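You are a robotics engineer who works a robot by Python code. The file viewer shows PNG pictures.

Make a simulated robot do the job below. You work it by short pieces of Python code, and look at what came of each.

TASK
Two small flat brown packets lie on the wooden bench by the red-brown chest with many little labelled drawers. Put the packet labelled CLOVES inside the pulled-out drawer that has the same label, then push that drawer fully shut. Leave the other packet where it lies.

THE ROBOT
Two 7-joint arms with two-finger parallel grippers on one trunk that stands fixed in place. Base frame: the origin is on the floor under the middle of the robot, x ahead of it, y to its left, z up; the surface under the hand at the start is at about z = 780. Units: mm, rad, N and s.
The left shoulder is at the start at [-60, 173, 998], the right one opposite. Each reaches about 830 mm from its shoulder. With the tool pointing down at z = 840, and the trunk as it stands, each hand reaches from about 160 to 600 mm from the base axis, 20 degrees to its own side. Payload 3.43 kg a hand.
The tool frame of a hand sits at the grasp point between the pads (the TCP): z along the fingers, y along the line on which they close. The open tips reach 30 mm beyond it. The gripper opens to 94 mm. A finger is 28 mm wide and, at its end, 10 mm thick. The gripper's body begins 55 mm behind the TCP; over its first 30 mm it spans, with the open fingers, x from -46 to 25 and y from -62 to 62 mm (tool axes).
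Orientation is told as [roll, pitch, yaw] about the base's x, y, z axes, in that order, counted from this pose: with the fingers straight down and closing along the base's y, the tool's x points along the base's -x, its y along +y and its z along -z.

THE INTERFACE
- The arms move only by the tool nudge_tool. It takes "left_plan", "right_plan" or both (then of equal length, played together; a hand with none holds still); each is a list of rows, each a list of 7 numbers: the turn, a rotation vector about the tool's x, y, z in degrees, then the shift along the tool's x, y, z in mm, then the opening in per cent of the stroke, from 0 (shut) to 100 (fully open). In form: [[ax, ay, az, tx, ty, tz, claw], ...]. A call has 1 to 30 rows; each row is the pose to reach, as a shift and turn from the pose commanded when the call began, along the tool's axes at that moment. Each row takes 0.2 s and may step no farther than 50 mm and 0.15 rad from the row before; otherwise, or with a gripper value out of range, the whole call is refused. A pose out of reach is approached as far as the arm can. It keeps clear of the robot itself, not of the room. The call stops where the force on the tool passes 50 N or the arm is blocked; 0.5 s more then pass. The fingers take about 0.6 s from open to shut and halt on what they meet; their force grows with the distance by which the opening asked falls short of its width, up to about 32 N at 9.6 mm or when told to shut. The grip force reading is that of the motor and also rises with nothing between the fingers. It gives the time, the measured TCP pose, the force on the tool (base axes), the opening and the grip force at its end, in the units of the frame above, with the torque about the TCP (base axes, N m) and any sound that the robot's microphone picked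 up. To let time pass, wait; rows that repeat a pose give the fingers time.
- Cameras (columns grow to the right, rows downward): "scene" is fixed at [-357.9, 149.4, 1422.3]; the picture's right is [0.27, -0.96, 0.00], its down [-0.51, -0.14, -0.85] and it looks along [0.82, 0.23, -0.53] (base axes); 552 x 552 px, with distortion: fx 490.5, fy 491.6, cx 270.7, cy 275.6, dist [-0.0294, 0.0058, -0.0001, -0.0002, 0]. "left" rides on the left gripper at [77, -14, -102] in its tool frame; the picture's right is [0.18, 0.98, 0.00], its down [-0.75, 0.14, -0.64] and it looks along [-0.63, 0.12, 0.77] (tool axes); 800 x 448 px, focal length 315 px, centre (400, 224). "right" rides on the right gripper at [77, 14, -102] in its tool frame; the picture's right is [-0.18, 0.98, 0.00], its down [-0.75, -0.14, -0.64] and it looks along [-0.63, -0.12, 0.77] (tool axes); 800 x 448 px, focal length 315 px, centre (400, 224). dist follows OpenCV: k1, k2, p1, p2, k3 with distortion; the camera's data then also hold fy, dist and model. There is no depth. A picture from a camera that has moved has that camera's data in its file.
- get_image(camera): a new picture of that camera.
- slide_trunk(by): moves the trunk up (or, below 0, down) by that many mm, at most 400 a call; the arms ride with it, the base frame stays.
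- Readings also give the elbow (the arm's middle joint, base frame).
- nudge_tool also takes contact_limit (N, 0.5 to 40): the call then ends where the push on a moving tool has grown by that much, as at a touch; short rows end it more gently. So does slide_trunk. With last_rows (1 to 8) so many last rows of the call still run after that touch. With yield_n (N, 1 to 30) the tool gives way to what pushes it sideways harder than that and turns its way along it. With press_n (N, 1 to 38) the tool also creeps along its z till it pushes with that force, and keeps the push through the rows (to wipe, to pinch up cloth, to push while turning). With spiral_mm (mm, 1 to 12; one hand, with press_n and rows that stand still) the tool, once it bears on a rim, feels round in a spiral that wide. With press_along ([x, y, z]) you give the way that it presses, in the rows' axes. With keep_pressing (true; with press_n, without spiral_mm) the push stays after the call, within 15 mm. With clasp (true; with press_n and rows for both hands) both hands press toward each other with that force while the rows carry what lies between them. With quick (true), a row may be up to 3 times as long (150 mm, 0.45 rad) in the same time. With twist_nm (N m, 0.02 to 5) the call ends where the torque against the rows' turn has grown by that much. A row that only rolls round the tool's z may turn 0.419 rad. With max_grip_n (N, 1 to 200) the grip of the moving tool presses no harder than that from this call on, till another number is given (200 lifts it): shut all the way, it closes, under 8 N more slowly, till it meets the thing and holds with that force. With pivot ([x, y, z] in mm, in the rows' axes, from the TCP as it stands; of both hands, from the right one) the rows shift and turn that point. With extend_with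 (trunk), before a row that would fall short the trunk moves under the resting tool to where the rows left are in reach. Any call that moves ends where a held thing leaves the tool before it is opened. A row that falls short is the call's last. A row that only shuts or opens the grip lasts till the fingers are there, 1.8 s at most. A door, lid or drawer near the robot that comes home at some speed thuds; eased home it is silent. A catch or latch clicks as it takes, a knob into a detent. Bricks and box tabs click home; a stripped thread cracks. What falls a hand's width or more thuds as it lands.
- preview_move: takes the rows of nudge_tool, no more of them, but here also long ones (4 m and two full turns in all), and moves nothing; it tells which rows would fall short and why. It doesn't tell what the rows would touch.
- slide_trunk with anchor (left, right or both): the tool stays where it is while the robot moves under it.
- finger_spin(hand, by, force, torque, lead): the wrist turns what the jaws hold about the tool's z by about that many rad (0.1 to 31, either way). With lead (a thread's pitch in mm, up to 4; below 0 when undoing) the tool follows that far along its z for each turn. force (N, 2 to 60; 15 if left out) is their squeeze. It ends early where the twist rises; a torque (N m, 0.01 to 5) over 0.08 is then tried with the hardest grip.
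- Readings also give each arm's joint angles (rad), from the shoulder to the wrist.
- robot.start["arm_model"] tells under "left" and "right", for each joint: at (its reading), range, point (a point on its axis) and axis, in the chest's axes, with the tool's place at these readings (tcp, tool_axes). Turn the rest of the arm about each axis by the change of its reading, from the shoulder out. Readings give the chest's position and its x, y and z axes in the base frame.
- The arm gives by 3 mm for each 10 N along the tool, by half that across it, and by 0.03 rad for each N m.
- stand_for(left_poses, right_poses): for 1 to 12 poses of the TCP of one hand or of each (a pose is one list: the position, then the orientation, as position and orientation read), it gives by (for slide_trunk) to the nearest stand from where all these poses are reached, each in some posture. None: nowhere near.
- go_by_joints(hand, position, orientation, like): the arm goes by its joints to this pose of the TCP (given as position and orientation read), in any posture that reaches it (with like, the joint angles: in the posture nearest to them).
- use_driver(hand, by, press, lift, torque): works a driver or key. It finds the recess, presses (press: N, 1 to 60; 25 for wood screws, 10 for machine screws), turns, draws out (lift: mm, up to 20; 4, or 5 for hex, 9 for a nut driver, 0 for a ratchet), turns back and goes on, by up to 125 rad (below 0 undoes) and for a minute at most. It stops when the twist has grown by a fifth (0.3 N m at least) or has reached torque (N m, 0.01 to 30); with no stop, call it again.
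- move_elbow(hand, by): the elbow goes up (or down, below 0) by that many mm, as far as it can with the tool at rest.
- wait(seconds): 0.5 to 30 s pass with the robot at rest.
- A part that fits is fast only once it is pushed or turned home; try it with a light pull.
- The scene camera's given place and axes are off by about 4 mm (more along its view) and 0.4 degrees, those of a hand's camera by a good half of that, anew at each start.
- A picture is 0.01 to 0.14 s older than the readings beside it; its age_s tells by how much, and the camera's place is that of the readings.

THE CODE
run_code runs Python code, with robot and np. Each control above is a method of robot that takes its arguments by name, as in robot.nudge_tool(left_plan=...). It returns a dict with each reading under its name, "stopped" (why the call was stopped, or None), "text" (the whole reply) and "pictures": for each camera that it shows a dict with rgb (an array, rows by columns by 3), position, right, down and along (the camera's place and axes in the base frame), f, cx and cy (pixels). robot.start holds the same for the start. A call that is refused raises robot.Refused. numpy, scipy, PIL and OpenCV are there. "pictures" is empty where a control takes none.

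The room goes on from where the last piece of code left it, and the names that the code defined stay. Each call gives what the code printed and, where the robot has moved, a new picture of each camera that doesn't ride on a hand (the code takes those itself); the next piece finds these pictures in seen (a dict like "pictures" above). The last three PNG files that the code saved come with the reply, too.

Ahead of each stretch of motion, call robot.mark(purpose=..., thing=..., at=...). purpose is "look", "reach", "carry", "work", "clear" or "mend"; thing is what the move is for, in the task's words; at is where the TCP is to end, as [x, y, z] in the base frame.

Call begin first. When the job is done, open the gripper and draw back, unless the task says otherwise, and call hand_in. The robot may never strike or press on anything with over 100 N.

Request:
begin()

```text
The code runs in /workdir/runs/start0.
time: 0.0
left_position: [310.0, 354.4, 1109.8]
left_orientation: [-0.001, 0.0, 0.001]
left_force: [0.6, -0.4, 0.5]
left_moment: [0.01, -0.01, -0.02]
left_finger_gap: 94.2
left_gripper_force: 0.1
left_joint angles: [0.159, -0.003, 0.021, 1.403, -0.321, 1.539, -0.187]
left_elbow: [19.1, 286.6, 1293.5]
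right_position: [362.5, 12.9, 1032.3]
right_orientation: [0.0, 0.001, 0.002]
right_force: [-0.7, 0.5, 0.0]
right_moment: [-0.01, 0.01, 0.04]
right_finger_gap: 94.1
right_gripper_force: 0.1
right_joint angles: [-0.674, 0.475, -0.068, 1.398, -0.347, 1.361, 0.675]
right_elbow: [121.7, -164.5, 1267.6]
trunk travel left (down, up): [-275.0, 60.0]
chest position: [-89.3, -0.1, 1003.0]
chest axes: [[0.9891, 0.0, -0.1472], [0.0, 1.0, 0.0], [0.1472, 0.0, 0.9891]]
at 0 s; pictures: scene
```

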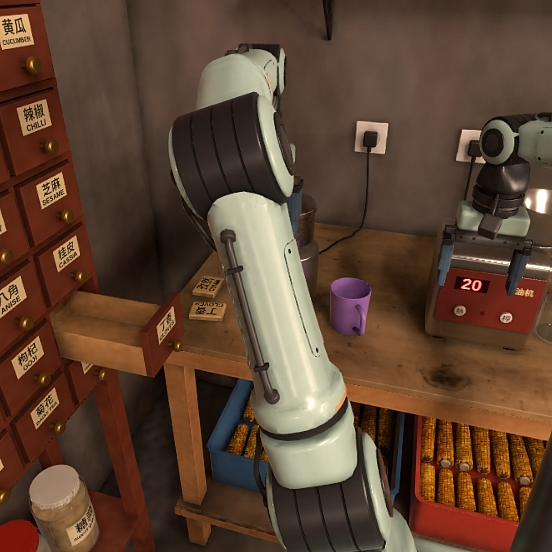

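```python
from PIL import Image
import cv2, os
print(os.getcwd())
print({k:(v if k not in('pictures','arm_model','text') else '...') for k,v in robot.start.items()})
print(robot.start['arm_model'])
S0=robot.start['pictures']['scene']
print({k:v for k,v in S0.items() if k!='rgb'})
L0=robot.get_image(camera='left'); R0=robot.get_image(camera='right')
print(L0.keys())
L0=L0['pictures']['left']; R0=R0['pictures']['right']
print({k:v for k,v in L0.items() if k!='rgb'})
Image.fromarray(L0['rgb']).save('L0.png'); Image.fromarray(R0['rgb']).save('R0.png')
Image.fromarray(S0['rgb']).crop((20,230,260,420)).resize((1200,950),Image.LANCZOS).save('S0c.png')
```

```text
/workdir/runs/start0
{'stopped': None, 'text': '...', 'time': 0.0, 'left_position': [310.0, 354.4, 1109.8], 'left_orientation': [-0.001, 0.0, 0.001], 'left_force': [0.6, -0.4, 0.5], 'left_moment': [0.01, -0.01, -0.02], 'left_finger_gap': 94.2, 'left_gripper_force': 0.1, 'left_joint angles': [0.159, -0.003, 0.021, 1.403, -0.321, 1.539, -0.187], 'left_elbow': [19.1, 286.6, 1293.5], 'right_position': [362.5, 12.9, 1032.3], 'right_orientation': [0.0, 0.001, 0.002], 'right_force': [-0.7, 0.5, 0.0], 'right_moment': [-0.01, 0.01, 0.04], 'right_finger_gap': 94.1, 'right_gripper_force': 0.1, 'right_joint angles': [-0.674, 0.475, -0.068, 1.398, -0.347, 1.361, 0.675], 'right_elbow': [121.7, -164.5, 1267.6], 'trunk travel left (down, up)': [-275.0, 60.0], 'chest position': [-89.3, -0.1, 1003.0], 'chest axes': [[0.9891, 0.0, -0.1472], [0.0, 1.0, 0.0], [0.1472, 0.0, 0.9891]], 'pictures': '...', 'arm_model': '...'}
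{'left': {'at': [0.15917, -0.00297, 0.02129, 1.40324, -0.32132, 1.53886, -0.18658], 'range': [[-2.25147, 2.25147], [-1.46608, 2.05949], [-2.56563, 2.56563], [0.03491, 2.56563], [-2.86234, 2.86234], [-2.00713, 2.00713], [-3.00197, 3.00197]], 'point': [[30.0, 119.2, -148.5], [30.0, 173.4, 0.0], [29.7, 206.6, 90.9], [64.2, 288.5, 301.3], [151.2, 317.3, 345.2], [348.8, 354.8, 368.1], [359.1, 354.8, 298.8]], 'axis': [[0.0, 0.3429, 0.9394], [-0.1584, 0.9275, -0.3386], [0.0029, -0.3425, -0.9395], [-0.1374, 0.9305, -0.3396], [-0.9762, -0.1853, -0.1129], [-0.1834, 0.9827, -0.0273], [-0.1472, 0.0, 0.9891]], 'slides': [False, False, False, False, False, False, False], 'tcp': [378.9, 354.8, 165.3], 'tool_axes': [[-0.9891, 0.0, -0.1472], [0.0, 1.0, 0.0], [0.1472, 0.0, -0.9891]]}, 'right': {'at': [-0.67405, 0.47473, -0.06772, 1.39836, -0.3475, 1.36188, 0.67492], 'range': [[-2.25147, 2.25147], [-1.46608, 2.05949], [-2.56563, 2.56563], [0.03491, 2.56563], [-2.86234, 2.86234], [-2.00713, 2.00713], [-3.00197, 3.00197]], 'point': [[30.0, -119.2, -148.5], [30.0, -173.4, 0.0], [64.5, -177.0, 90.3], [171.3, -163.1, 291.8], [254.1, -110.0, 317.2], [413.2, 13.7, 298.4], [423.5, 13.7, 229.2]], 'axis': [[0.0, 0.3429, -0.9394], [-0.6242, 0.7339, 0.2679], [0.3572, -0.0369, 0.9333], [-0.5757, 0.7782, 0.2511], [0.7859, 0.6113, -0.0927], [-0.6181, 0.7807, -0.0921], [0.1472, 0.0, -0.9891]], 'slides': [False, False, False, False, False, False, False], 'tcp': [443.3, 13.7, 95.6], 'tool_axes': [[-0.9891, 0.0, -0.1472], [0.0, 1.0, -0.0001], [0.1472, 0.0, -0.9891]]}}
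{'position': array([-357.9,  149.4, 1422.3]), 'right': array([ 0.2743, -0.9617,  0.    ]), 'down': array([-0.5085, -0.145 , -0.8487]), 'along': array([ 0.8162,  0.2328, -0.5288]), 'f': 490.5, 'cx': 270.7, 'cy': 275.6, 'fy': 491.6, 'dist': array([-0.0294,  0.0058, -0.0001, -0.0002,  0.    ]), 'model': 'radial', 'age_s': 0.095}
dict_keys(['stopped', 'text', 'taken', 'pictures'])
{'position': array([ 232. ,  341.5, 1211.8]), 'right': array([-1.838e-01,  9.830e-01,  1.000e-04]), 'down': array([0.7549, 0.1411, 0.6405]), 'along': array([ 0.6295,  0.1178, -0.768 ]), 'f': 315.1, 'cx': 400.0, 'cy': 224.0, 'age_s': 0.039}
at 0 s; pictures: L0.png, R0.png, S0c.png
```

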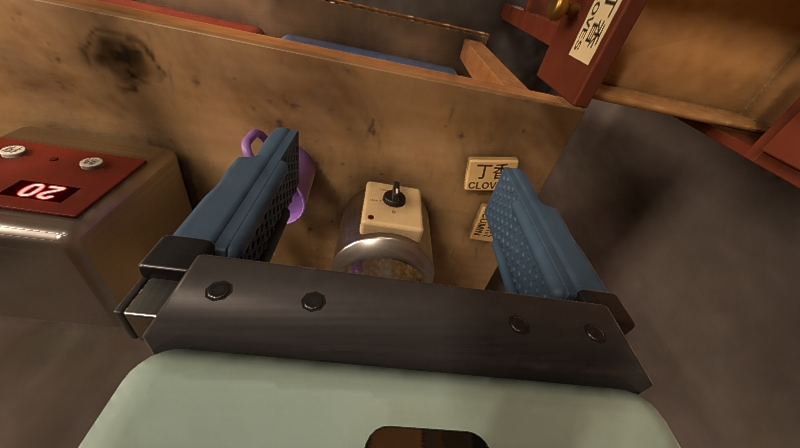

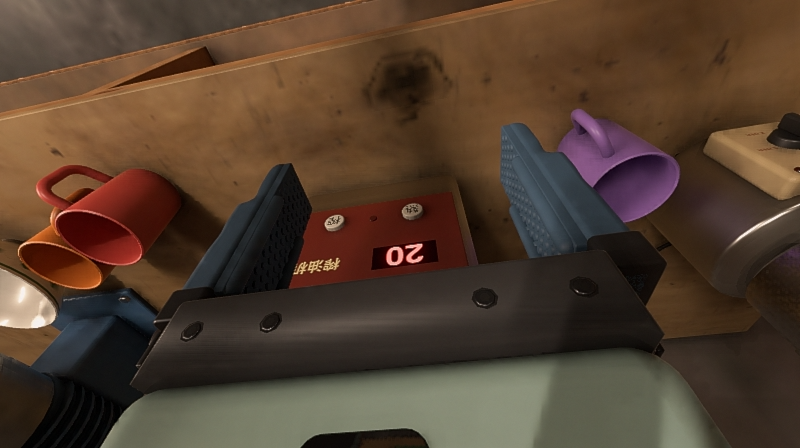

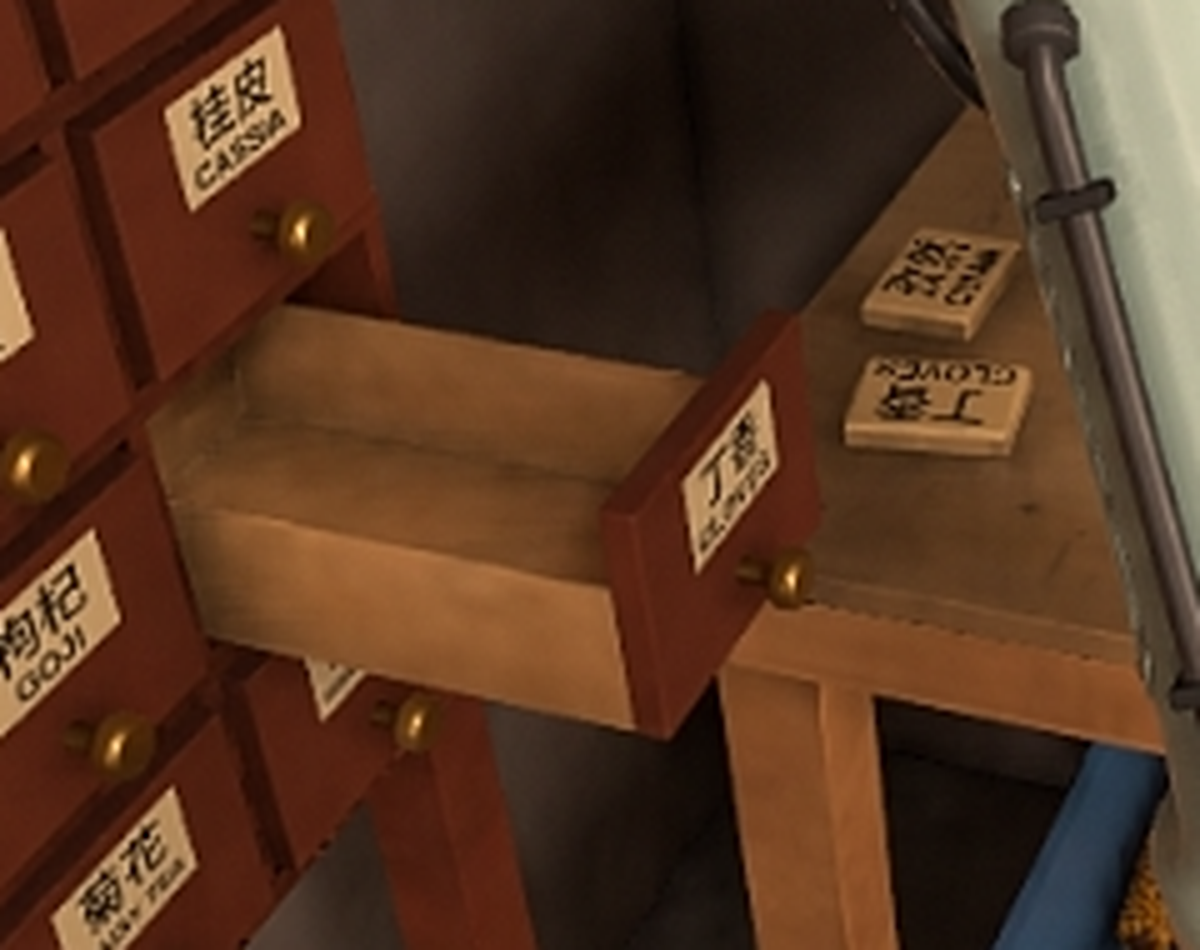

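```python
def ray(P,u,v):
    if 'dist' in P:
        K=np.array([[P['f'],0,P['cx']],[0,P['fy'],P['cy']],[0,0,1]])
        x,y=cv2.undistortPoints(np.array([[[u,v]]],float),K,np.array(P['dist']))[0,0]
    else:
        x=(u-P['cx'])/P['f']; y=(v-P['cy'])/P['f']
    d=x*np.array(P['right'])+y*np.array(P['down'])+np.array(P['along'])
    return np.array(P['position'],float),d/np.linalg.norm(d)
def onz(P,u,v,z):
    o,d=ray(P,u,v); return o+d*(z-o[2])/d[2]
def tri(*obs):
    A=np.zeros((3,3));b=np.zeros(3);rs=[]
    for P,u,v in obs:
        o,d=ray(P,u,v);M=np.eye(3)-np.outer(d,d);A+=M;b+=M@o;rs.append((o,M))
    p=np.linalg.solve(A,b)
    return p,[round(float(np.linalg.norm(M@(p-o))),1) for o,M in rs]
def proj(P,p):
    q=np.array(p,float)-P['position'];x=q@P['right']/(q@P['along']);y=q@P['down']/(q@P['along'])
    if 'dist' in P:
        r2=x*x+y*y;k=1+P['dist'][0]*r2+P['dist'][1]*r2*r2
        return np.array([P['cx']+P['f']*x*k,P['cy']+P['fy']*y*k])
    return np.array([P['cx']+P['f']*x,P['cy']+P['f']*y])
from PIL import ImageDraw
def zoom(P,box,s,name,step=10,pts=(),gain=1.0):
    a=np.clip(P['rgb'].astype(float)*gain,0,255).astype(np.uint8)
    im=Image.fromarray(a).crop(box); im=im.resize((im.width*s,im.height*s),Image.BICUBIC)
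    d=ImageDraw.Draw(im)
    for u in range((box[0]//step+1)*step,box[2],step):
        x=(u-box[0]+.5)*s; d.line([x,0,x,8],fill='cyan'); d.text((x+2,8),str(u),fill='cyan')
    for v in range((box[1]//step+1)*step,box[3],step):
        y=(v-box[1]+.5)*s; d.line([0,y,8,y],fill='cyan'); d.text((10,y-5),str(v),fill='cyan')
    for p in pts:
        u,v=proj(P,p);x=(u-box[0]+.5)*s;y=(v-box[1]+.5)*s
        d.ellipse([x-3,y-3,x+3,y+3],outline='lime')
    im.save(name)
zoom(L0,(440,0,800,260),4,'a.png',20,gain=1.3)
zoom(S0,(130,260,240,390),9,'b.png',10,gain=1.3)
zoom(S0,(0,180,140,420),6,'c.png',10,gain=1.3)
```

```text
at 0 s; pictures: a.png, b.png, c.png
```

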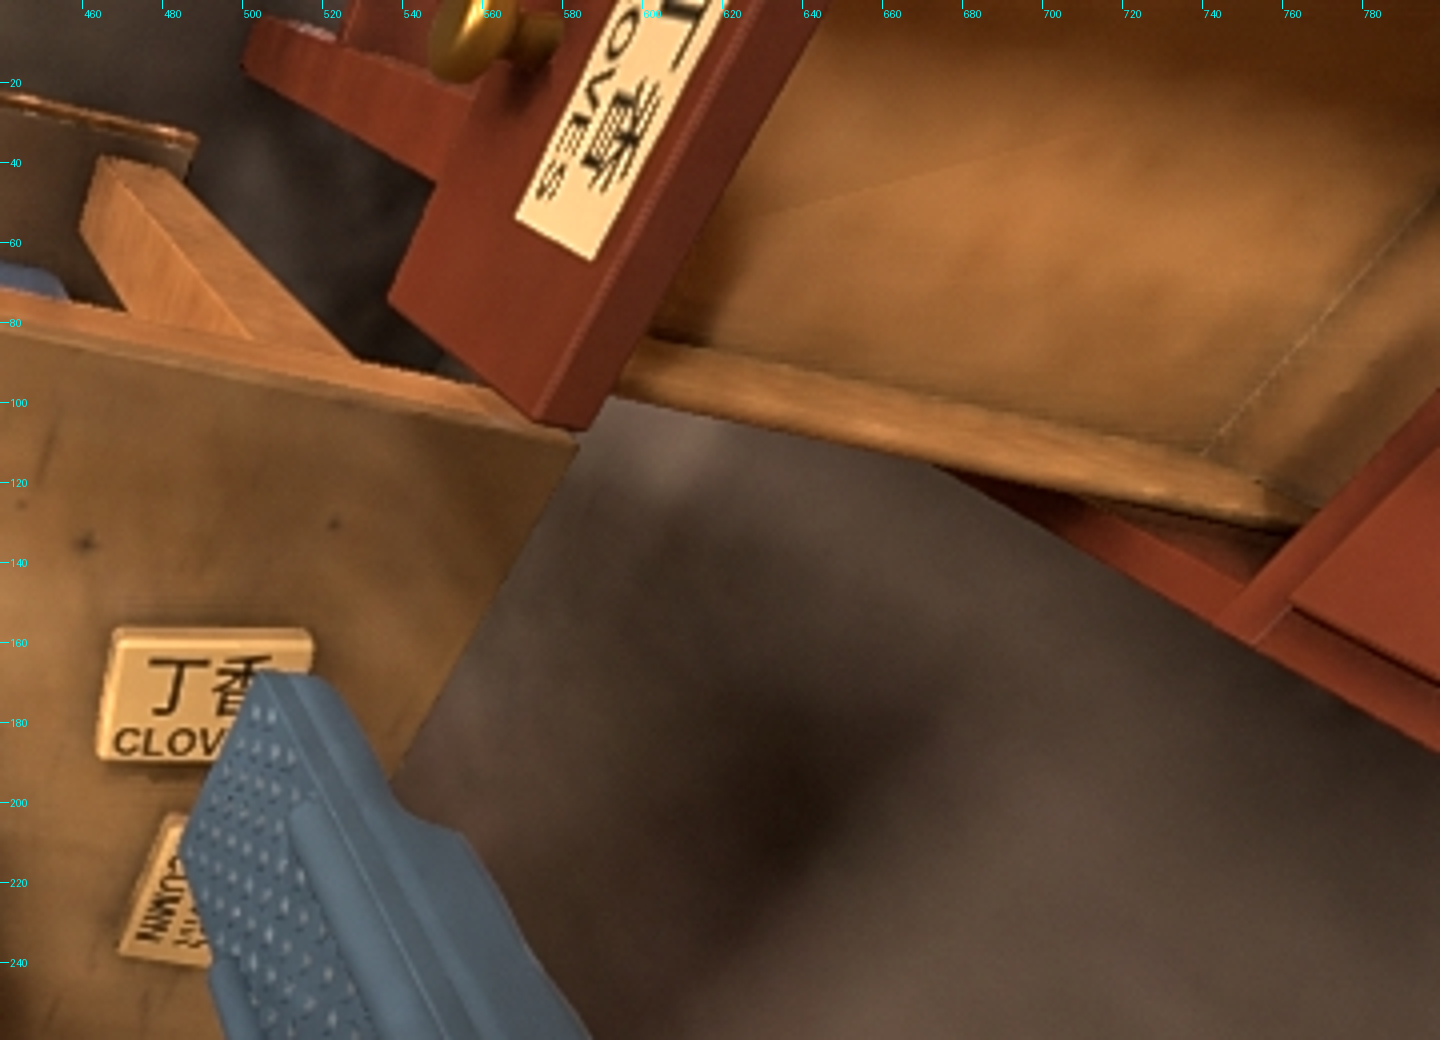

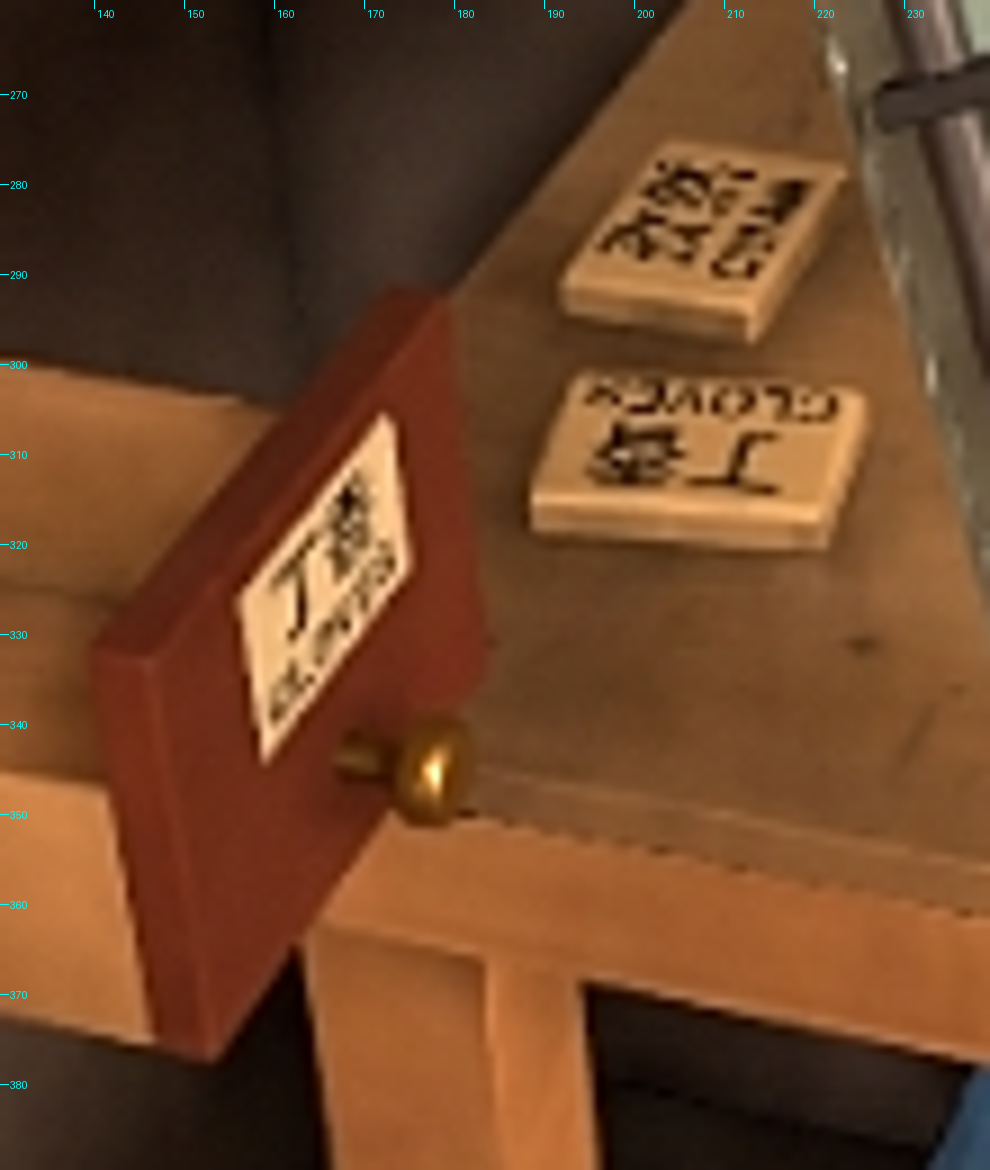

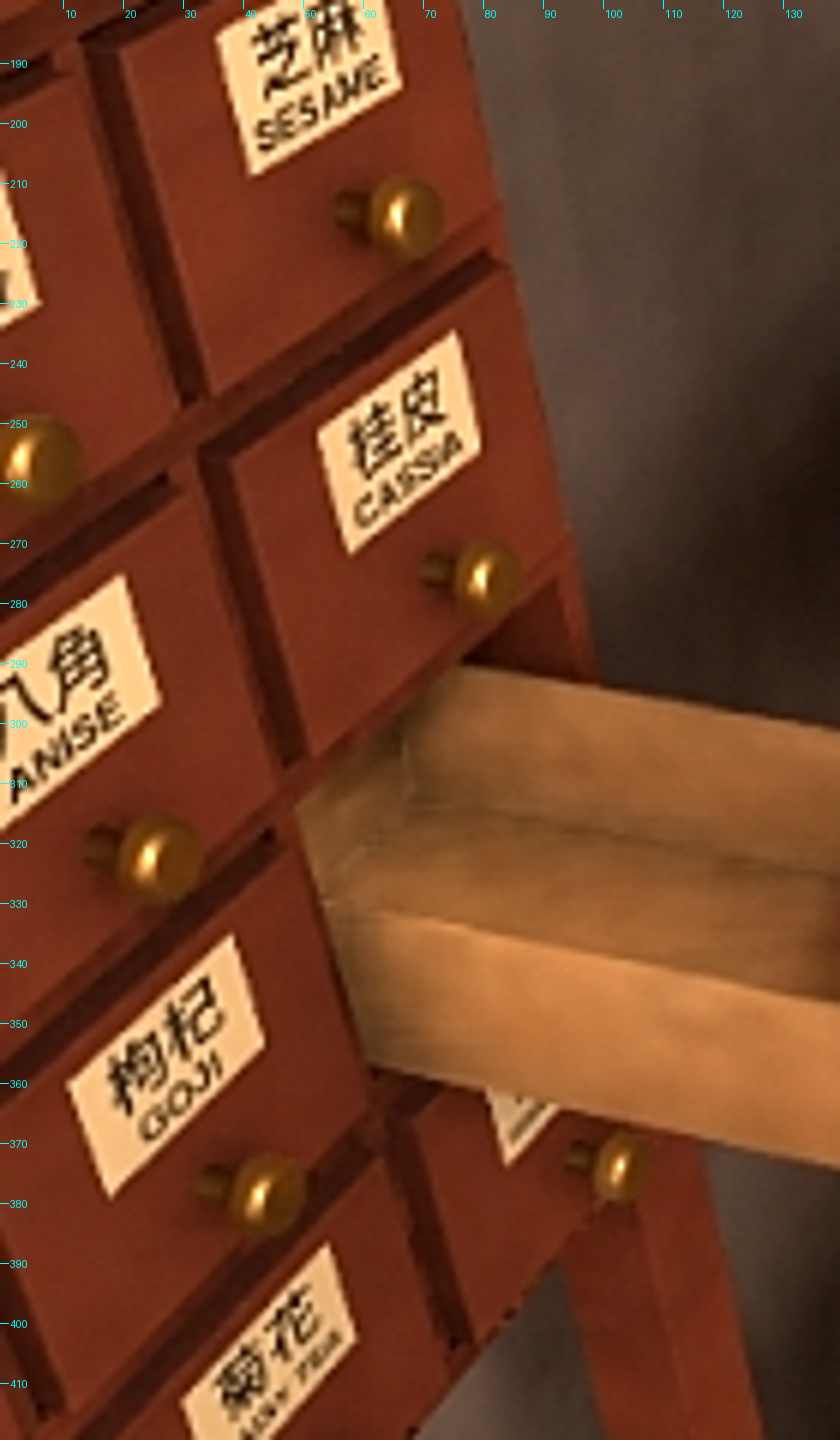

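```python
np.set_printoptions(precision=1,suppress=True)
def a2(x,y): return (440+x/4-.5, y/4-.5)
def b2(x,y): return (130+x/9-.5, 260+y/9-.5)
def c2(x,y): return (x/6-.5,180+y/6-.5)
F={'spot':(a2(87,543),b2(861,644)),
'spot2':(a2(334,523),b2(492,640)),
'pk near right top':(a2(113,643),b2(828,516)),
'pk near right bot':(a2(115,630),b2(826,548)),
'pk near left top':(a2(313,644),b2(530,495)),
'pk far right top':(a2(98,760),b2(866,392)),
'cumin far right':(a2(118,955),b2(846,167)),
'cumin near right':(a2(170,820),b2(752,315)),
'label far top':(a2(592,261),b2(387,412)),
'label far bot':(a2(515,216),b2(412,570)),
'front far top out':(a2(537,418),b2(448,296)),
'front far top in':(a2(586,430),b2(395,287)),
'front far bot out':(a2(388,298),b2(490,670)),
'knob':(a2(472,30),b2(435,770)),
'cassia far bot':(a2(1292,600),c2(570,535)),
'back corner floor far':(a2(1200,455),c2(412,795)),
}
for k,(a,b) in F.items(): print(k,*tri((L0,*a),(S0,*b)))
for z in (780,790):
    print(z,[onz(S0,*b2(*p),z) for p in [(828,516),(530,495),(577,372),(866,392)]])
    print(z,[onz(L0,*a2(*p),z) for p in [(113,643),(313,644),(98,760)]])
```

```text
spot [410.1 468.5 768.3] [1.1, 1.1]
spot2 [385.7 553.6 769.6] [0.1, 0.1]
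pk near right top [443.1 488.3 778.1] [1.5, 1.5]
pk near right bot [442.1 489.7 768.9] [0.9, 0.9]
pk near left top [428.9 561.8 779.7] [0.3, 0.3]
pk far right top [496.3 499.  776.9] [0.8, 0.8]
cumin far right [603.7 544.9 771.1] [1.0, 1.0]
cumin near right [519.5 538.8 777.7] [1.1, 1.1]
label far top [268.4 507.  925. ] [0.3, 0.3]
label far bot [267.8 505.9 887.4] [0.4, 0.4]
front far top out [298.3 507.6 933. ] [0.8, 0.8]
front far top in [298.7 519.5 932.9] [0.9, 0.9]
front far bot out [298.4 507.5 838. ] [0.0, 0.0]
knob [237.1 488.6 864.5] [0.0, 0.0]
cassia far bot [298.1 676.9 955.9] [1.8, 1.8]
back corner floor far [293.5 758.8 842.8] [1.0, 1.0]
780 [array([440.7, 488.9, 780. ]), array([428.6, 562. , 780. ]), array([480.3, 572. , 780. ]), array([492.2, 498.2, 780. ])]
780 [array([442.4, 486.1, 780. ]), array([428.7, 561.3, 780. ]), array([494.5, 497.1, 780. ])]
790 [array([428.2, 483.6, 790. ]), array([416.4, 555.5, 790. ]), array([467.2, 565.4, 790. ]), array([479. , 492.8, 790. ])]
790 [array([437.5, 482.8, 790. ]), array([424.2, 556.2, 790. ]), array([488.4, 493.5, 790. ])]
at 0 s; pictures: none, as the robot has not moved
```

```python
def onp(P,uv,ax,val):
    o,d=ray(P,*uv); return o+d*(val-o[ax])/d[ax]
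print('front near top out',onp(S0,b2(155,660),2,933),onp(S0,b2(155,660),1,507.5))
print('front near top in',onp(S0,b2(92,650),2,933))
print('front near bot out',onp(S0,b2(215,1060),2,838),onp(S0,b2(215,1060),1,507.5))
print('label near top',onp(S0,b2(238,598),1,507),onp(S0,b2(264,765),1,507))
print('near wall top',onp(S0,b2(108,790),1,519.5),'bot',onp(S0,b2(150,1043),1,519.5))
for x in (178,182,186): print('near wall',x,onp(S0,c2(330,900),0,x),onp(S0,c2(370,1065),0,x),onp(S0,b2(108,790),0,x))
for x in (288,292,296):
    print('far wall top',x,onp(S0,c2(460,662),0,x),onp(S0,c2(838,728),0,x),'floor',onp(S0,c2(412,795),0,x),onp(S0,c2(838,878),0,x))
    print('  L',onp(L0,a2(612,395),0,x),onp(L0,a2(1290,532),0,x),onp(L0,a2(645,338),0,x),onp(L0,a2(1200,455),0,x))
for y in (677,685,695):
    print(y,'cassia',[onp(S0,c2(*p),1,y) for p in [(570,535),(310,758),(232,462),(508,268)]])
    print('  goji',[onp(S0,c2(*p),1,y) for p in [(290,838),(368,1105)]], 'knobs',[onp(S0,c2(*p),1,y-19) for p in [(487,577),(405,218),(160,858),(268,1193),(622,1165)]])
print('L cassia',[onp(L0,a2(1292,600),0,298),onp(L0,a2(1440,690),0,298),onp(L0,a2(1440,445),2,950)])
print('bench corner',onz(L0,*a2(578,445),770),onz(L0,*a2(390,780),770),onz(L0,*a2(0,330),770))
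zoom(L0,(300,140,480,300),6,'a.png',20,gain=1.3)
zoom(S0,(260,160,400,360),5,'b.png',10,gain=1.3)
zoom(R0,(560,60,800,340),4,'c.png',20,gain=1.3)
```

```text
front near top out [177.8 507.5 933. ] [177.8 507.5 933. ]
front near top in [177.3 519.6 933. ]
front near bot out [176.7 508.6 838. ] [175.  507.5 839.9]
label near top [206.5 507.  925.5] [206.5 507.  886.1]
near wall top [174.3 519.5 903.3] bot [173.  519.5 842.9]
near wall 178 [178.  689.1 899.9] [178.  692.5 837. ] [178.  522.1 899.7]
near wall 182 [182.  693.2 896. ] [182.  696.5 832.7] [182.  524.9 895.8]
near wall 186 [186.  697.2 892.1] [186.  700.6 828.3] [186.  527.7 891.9]
far wall top 288 [288.  720.2 905.8] [288.  585.6 906.1] floor [288.  753.  846.9] [288.  595.1 846.3]
  L [288.  513.2 946.4] [288.  680.7 943.6] [288.  557.1 878.8] [288.  721.5 877.1]
far wall top 292 [292.  723.7 902.6] [292.  588.3 902.9] floor [292.  756.7 843.4] [292.  597.9 842.7]
  L [292.  525.4 927.4] [292.  704.9 924.4] [292.  572.5 855. ] [292.  748.6 853.2]
far wall top 296 [296.  727.2 899.4] [296.  591.  899.7] floor [296.  760.5 839.8] [296.  600.6 839.1]
  L [296.  537.7 908.5] [296.  729.1 905.2] [296.  587.9 831.2] [296.  775.8 829.3]
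677 cassia [array([299.4, 677. , 953.4]), array([173.4, 677. , 955.2]), array([ 175.8,  677. , 1047.2]), array([ 297.9,  677. , 1045.3])]
  goji [array([158.6, 677. , 938.6]), array([157.7, 677. , 842.7])] knobs [array([236.6, 658. , 979. ]), array([ 238. ,  658. , 1090.7]), array([ 98.5, 658. , 979.9]), array([ 97.5, 658. , 868.4]), array([233.2, 658. , 756.2])]
685 cassia [array([309.4, 685. , 946.3]), array([181.5, 685. , 948.2]), array([ 183.9,  685. , 1041.5]), array([ 307.9,  685. , 1039.6])]
  goji [array([166.4, 685. , 931.3]), array([165.5, 685. , 833.9])] knobs [array([246. , 666. , 972.1]), array([ 247.4,  666. , 1085.4]), array([105.6, 666. , 972.9]), array([104.6, 666. , 859.7]), array([242.5, 666. , 745.8])]
695 cassia [array([321.8, 695. , 937.4]), array([191.5, 695. , 939.3]), array([ 194. ,  695. , 1034.4]), array([ 320.3,  695. , 1032.5])]
  goji [array([176.2, 695. , 922.1]), array([175.3, 695. , 822.9])] knobs [array([257.7, 676. , 963.4]), array([ 259.1,  676. , 1078.9]), array([114.6, 676. , 964.2]), array([113.6, 676. , 848.8]), array([254.1, 676. , 732.7])]
L cassia [array([298. , 676.3, 958.5]), array([298. , 667. , 999.7]), array([264.8, 686. , 950. ])]
bench corner [343.  625.3 770. ] [487.6 625.4 770. ] [343.3 415.7 770. ]
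at 0 s; pictures: a.png, b.png, c.png
```

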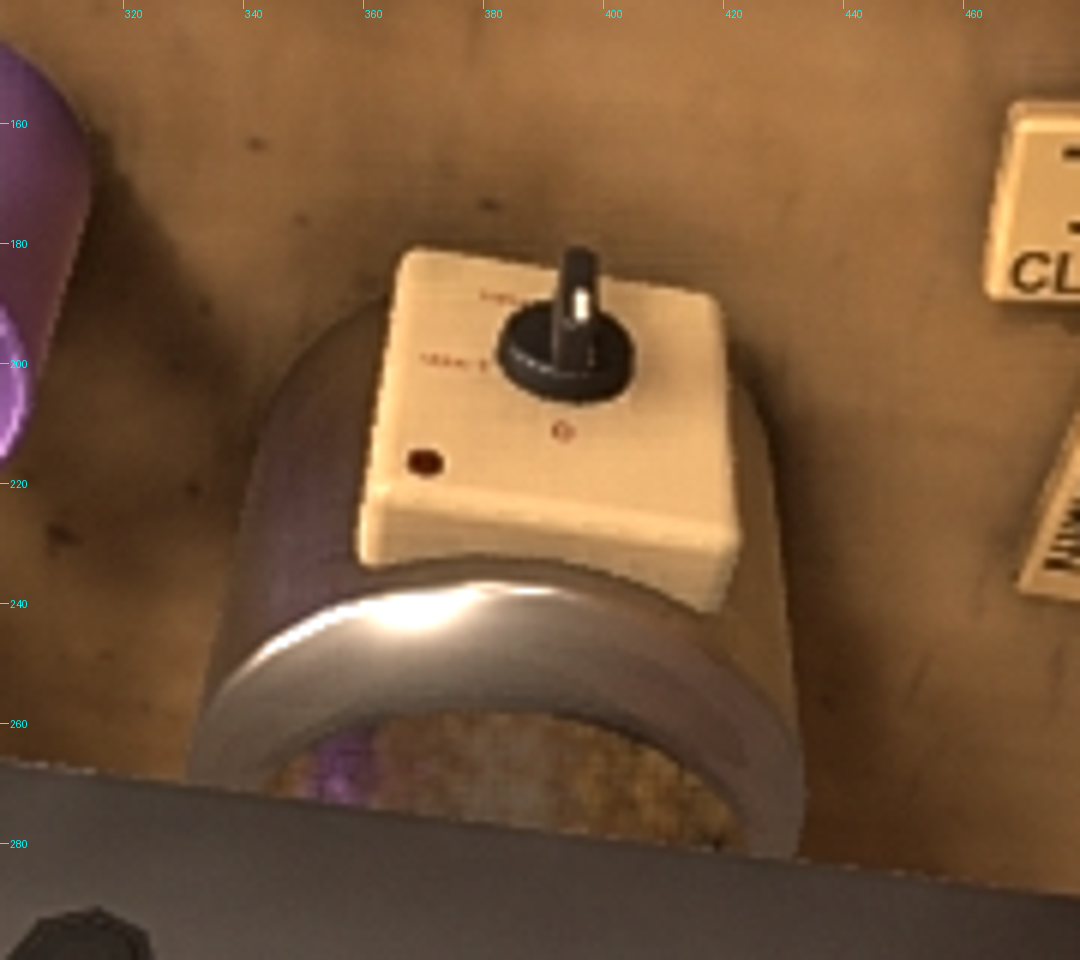

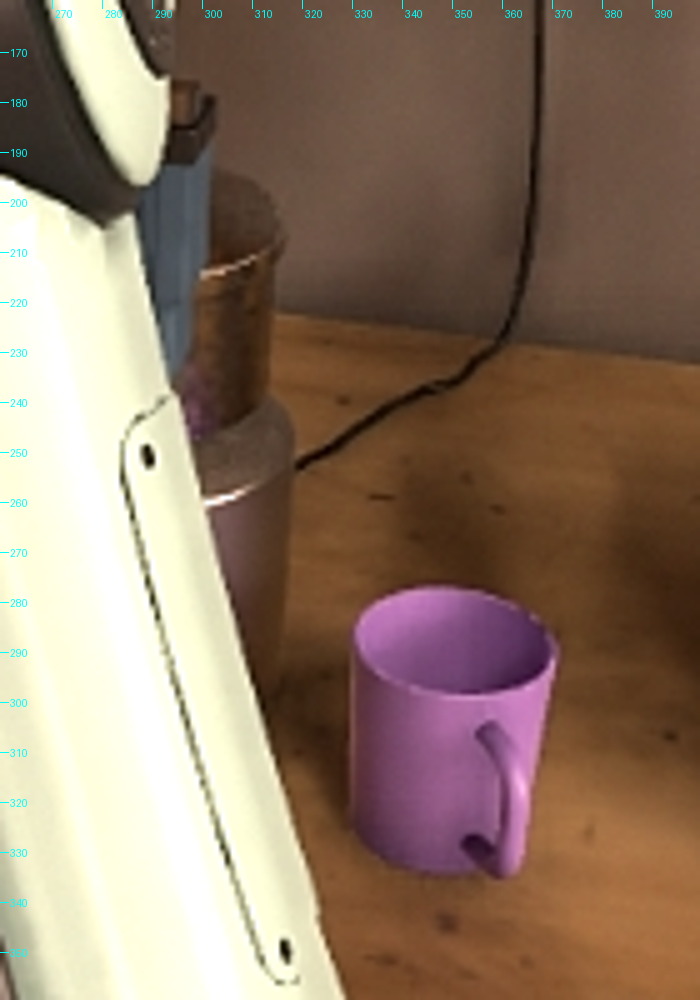

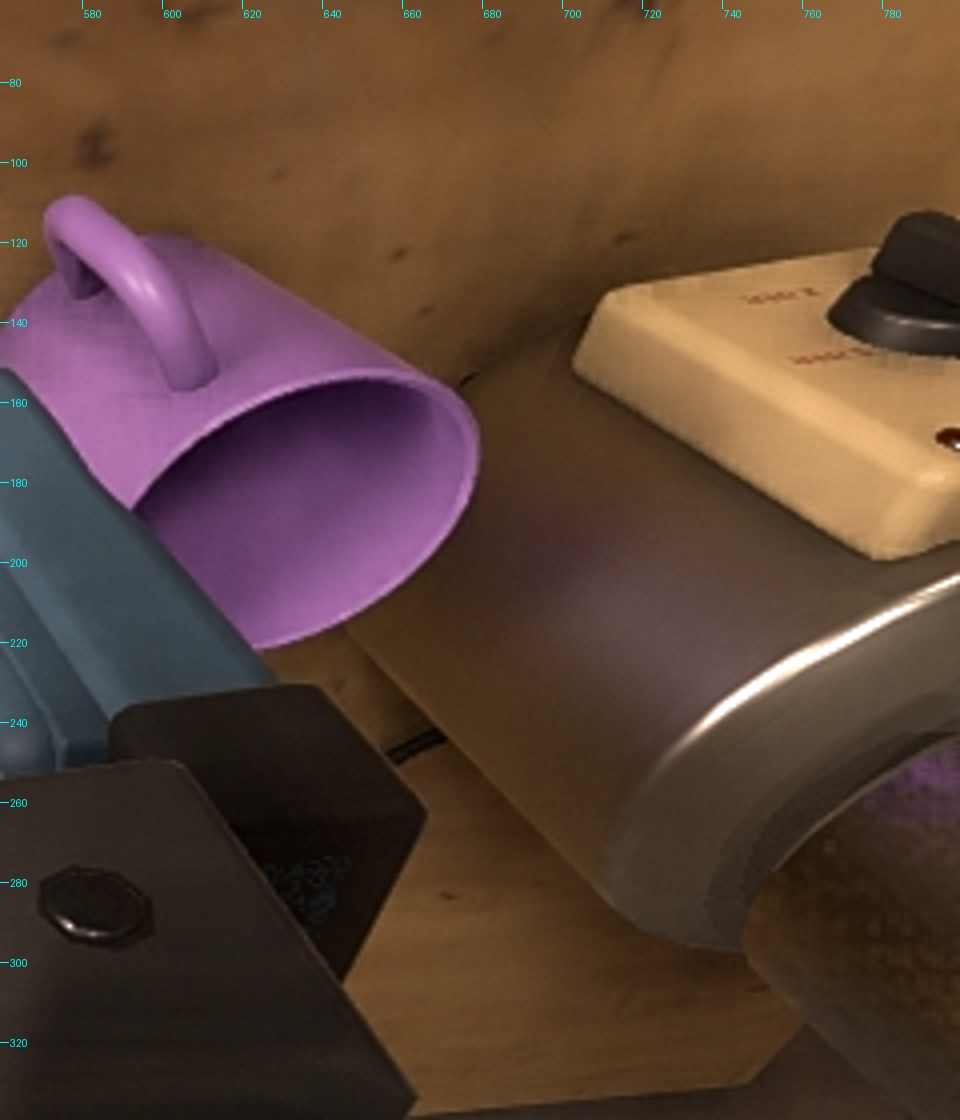

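```python
def aL(x,y): return (300+x/6-.5,140+y/6-.5)
def bS(x,y): return (260+x/5-.5,160+y/5-.5)
def cR(x,y): return (560+x/4-.5,60+y/4-.5)
print('led',tri((L0,*aL(425,462)),(R0,*cR(950,438))))
print('spot',tri((L0,*aL(488,204)),(R0,*cR(625,238))))
print('spot',tri((L0,*aL(255,144)),(R0,*cR(399,254))))
print('spot',tri((L0,*aL(300,219)),(R0,*cR(425,311))))
print('box corner',tri((L0,*aL(405,255)),(R0,*cR(612,292))))
for z in (880,900,920):
    print(z,[onz(L0,*aL(*p),z) for p in [(190,780),(490,590),(803,800)]], onz(S0,*bS(293,440),z))
for z in (960,980,1000): print('top',z,onz(S0,*bS(285,230),z))
from scipy.spatial.transform import Rotation as Rot
for yaw in (11,101,-79):
    print(yaw,robot.stand_for(left_poses=[[461,530,800,0,0,np.radians(yaw)]]))
for yaw in (0,90,-90):
    print(yaw,robot.stand_for(left_poses=[[238,585,875,0,0,np.radians(yaw)]]))
zoom(S0,(420,100,552,310),6,'a.png',10,gain=1.2)
zoom(S0,(160,30,320,260),5,'b.png',10,gain=1.2)
```

```text
led (array([492.6, 350.6, 886.9]), [0.2, 0.2])
spot (array([490.6, 359.1, 779. ]), [0.2, 0.2])
spot (array([484.4, 297.6, 778.2]), [0.1, 0.1])
spot (array([504.5, 310.8, 778.4]), [0.1, 0.1])
box corner (array([493.3, 339.6, 803.9]), [0.6, 0.6])
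880 [array([614.5, 303.9, 880. ]), array([534.1, 370.8, 880. ]), array([592.7, 462.4, 880. ])] [626.5 316.6 880. ]
900 [array([591.4, 306.2, 900. ]), array([515.9, 369. , 900. ]), array([571. , 455.1, 900. ])] [590.2 310.5 900. ]
920 [array([568.3, 308.4, 920. ]), array([497.7, 367.2, 920. ]), array([549.2, 447.8, 920. ])] [553.9 304.3 920. ]
top 960 [679.  334.9 960. ]
top 980 [634.2 326.9 980. ]
top 1000 [ 589.3  318.9 1000. ]
11 {'stopped': None, 'text': 'by: None', 'by': None, 'pictures': {}}
101 {'stopped': None, 'text': 'by: None', 'by': None, 'pictures': {}}
-79 {'stopped': None, 'text': 'by: None', 'by': None, 'pictures': {}}
0 {'stopped': None, 'text': 'by: 0.0', 'by': 0.0, 'pictures': {}}
90 {'stopped': None, 'text': 'by: 0.0', 'by': 0.0, 'pictures': {}}
-90 {'stopped': None, 'text': 'by: 0.0', 'by': 0.0, 'pictures': {}}
at 0 s; pictures: scene, a.png, b.png
```

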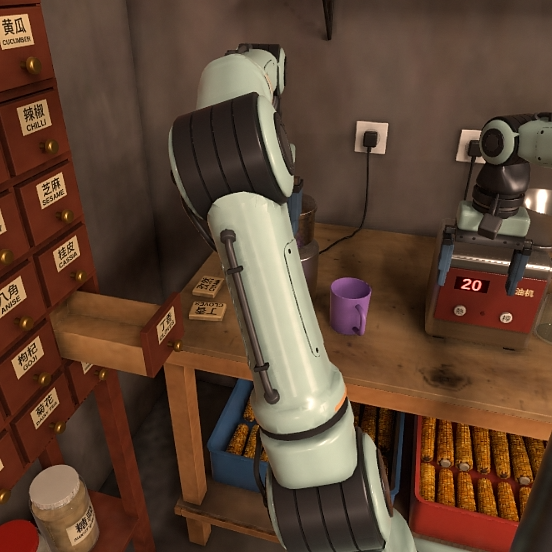

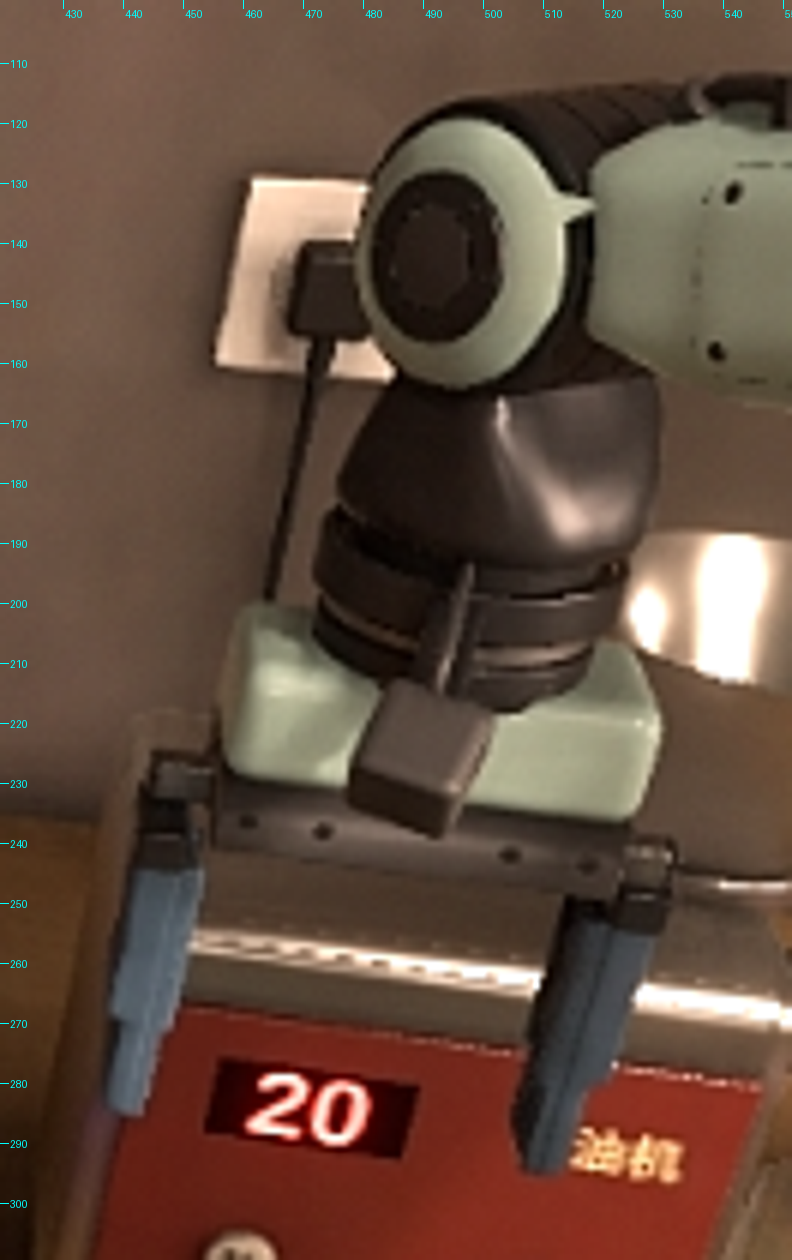

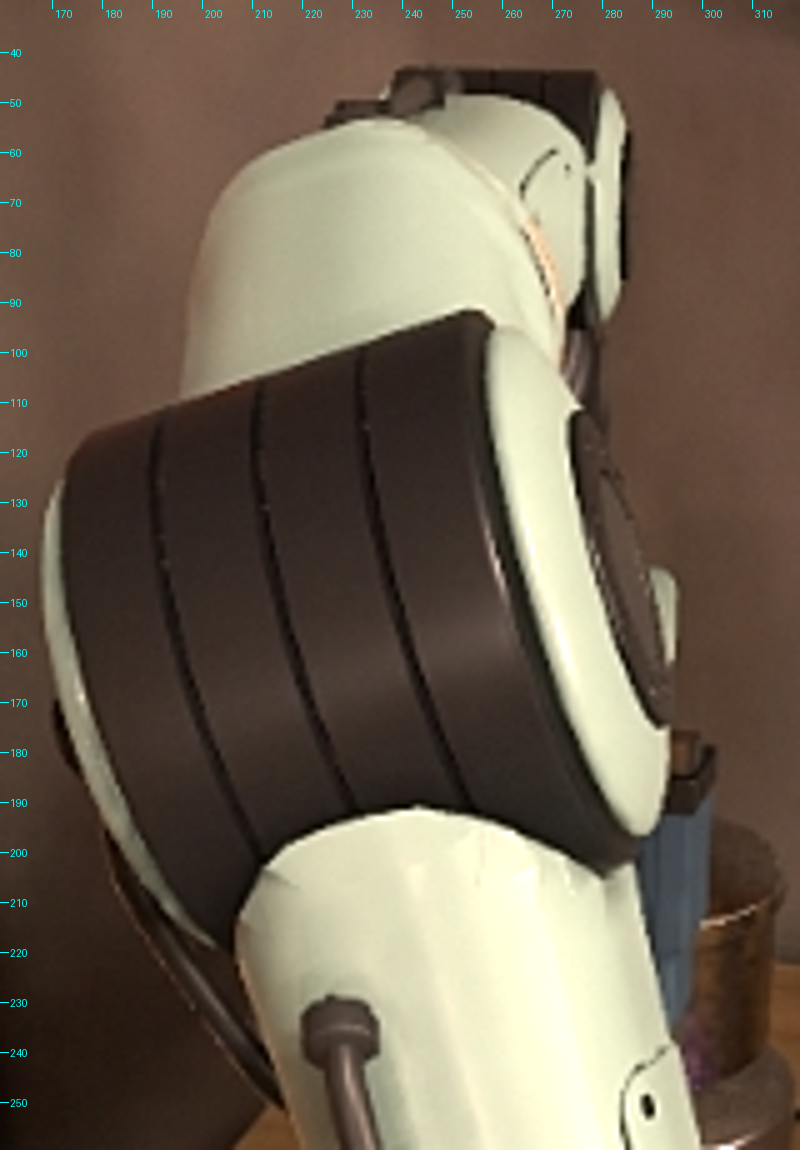

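```python
R0m=np.diag([-1.,1,-1])
def Rof(rpy): return Rot.from_euler('xyz',rpy).as_matrix()@R0m
def rpyof(R): return Rot.from_matrix(R@R0m).as_euler('xyz')
pc=np.array([456.3,524.8,781.])
for yaw in (10.5,100.5,-79.5):
    for lean in (5,10,15,20,25,30):
        p=-lean if yaw>0 else lean
        R=Rof(np.radians([0,p,yaw]))
        tcp=pc-30*R[:,2]+[0,0,14*np.sin(np.radians(lean))]
        print(yaw,lean,tcp,robot.stand_for(left_poses=[list(tcp)+list(np.radians([0,p,yaw]))])['by'])
```

```text
10.5 5 [453.7 524.3 812.1] None
10.5 10 [451.2 523.9 813. ] 0.0
10.5 15 [448.7 523.4 813.6] 0.0
10.5 20 [446.2 522.9 814. ] 0.0
10.5 25 [443.8 522.5 814.1] 0.0
10.5 30 [441.6 522.1 814. ] 0.0
100.5 5 [456.8 522.2 812.1] None
100.5 10 [457.2 519.7 813. ] None
100.5 15 [457.7 517.2 813.6] None
100.5 20 [458.2 514.7 814. ] None
100.5 25 [458.6 512.3 814.1] 0.0
100.5 30 [459.  510.1 814. ] 0.0
-79.5 5 [456.8 522.2 812.1] None
-79.5 10 [457.2 519.7 813. ] None
-79.5 15 [457.7 517.2 813.6] None
-79.5 20 [458.2 514.7 814. ] None
-79.5 25 [458.6 512.3 814.1] 0.0
-79.5 30 [459.  510.1 814. ] 0.0
at 0 s; pictures: scene
```

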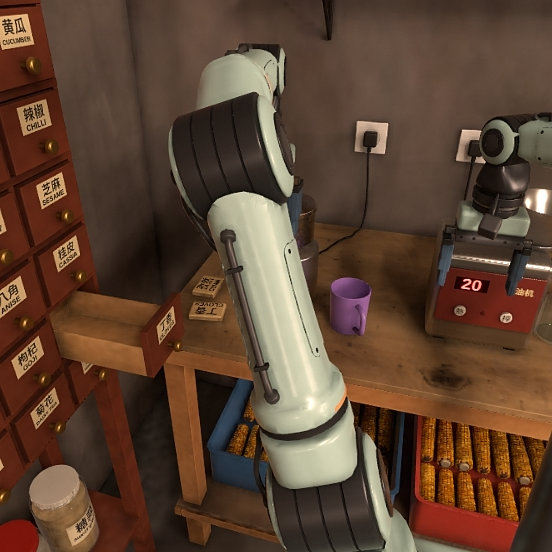

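```python
zoom(S0,(310,250,552,410),5,'a.png',10,gain=1.4)
zoom(R0,(280,30,640,290),4,'b.png',20,gain=1.4)
zoom(L0,(0,20,360,260),4,'c.png',20,gain=1.4)
```

```text
at 0 s; pictures: a.png, b.png, c.png
```

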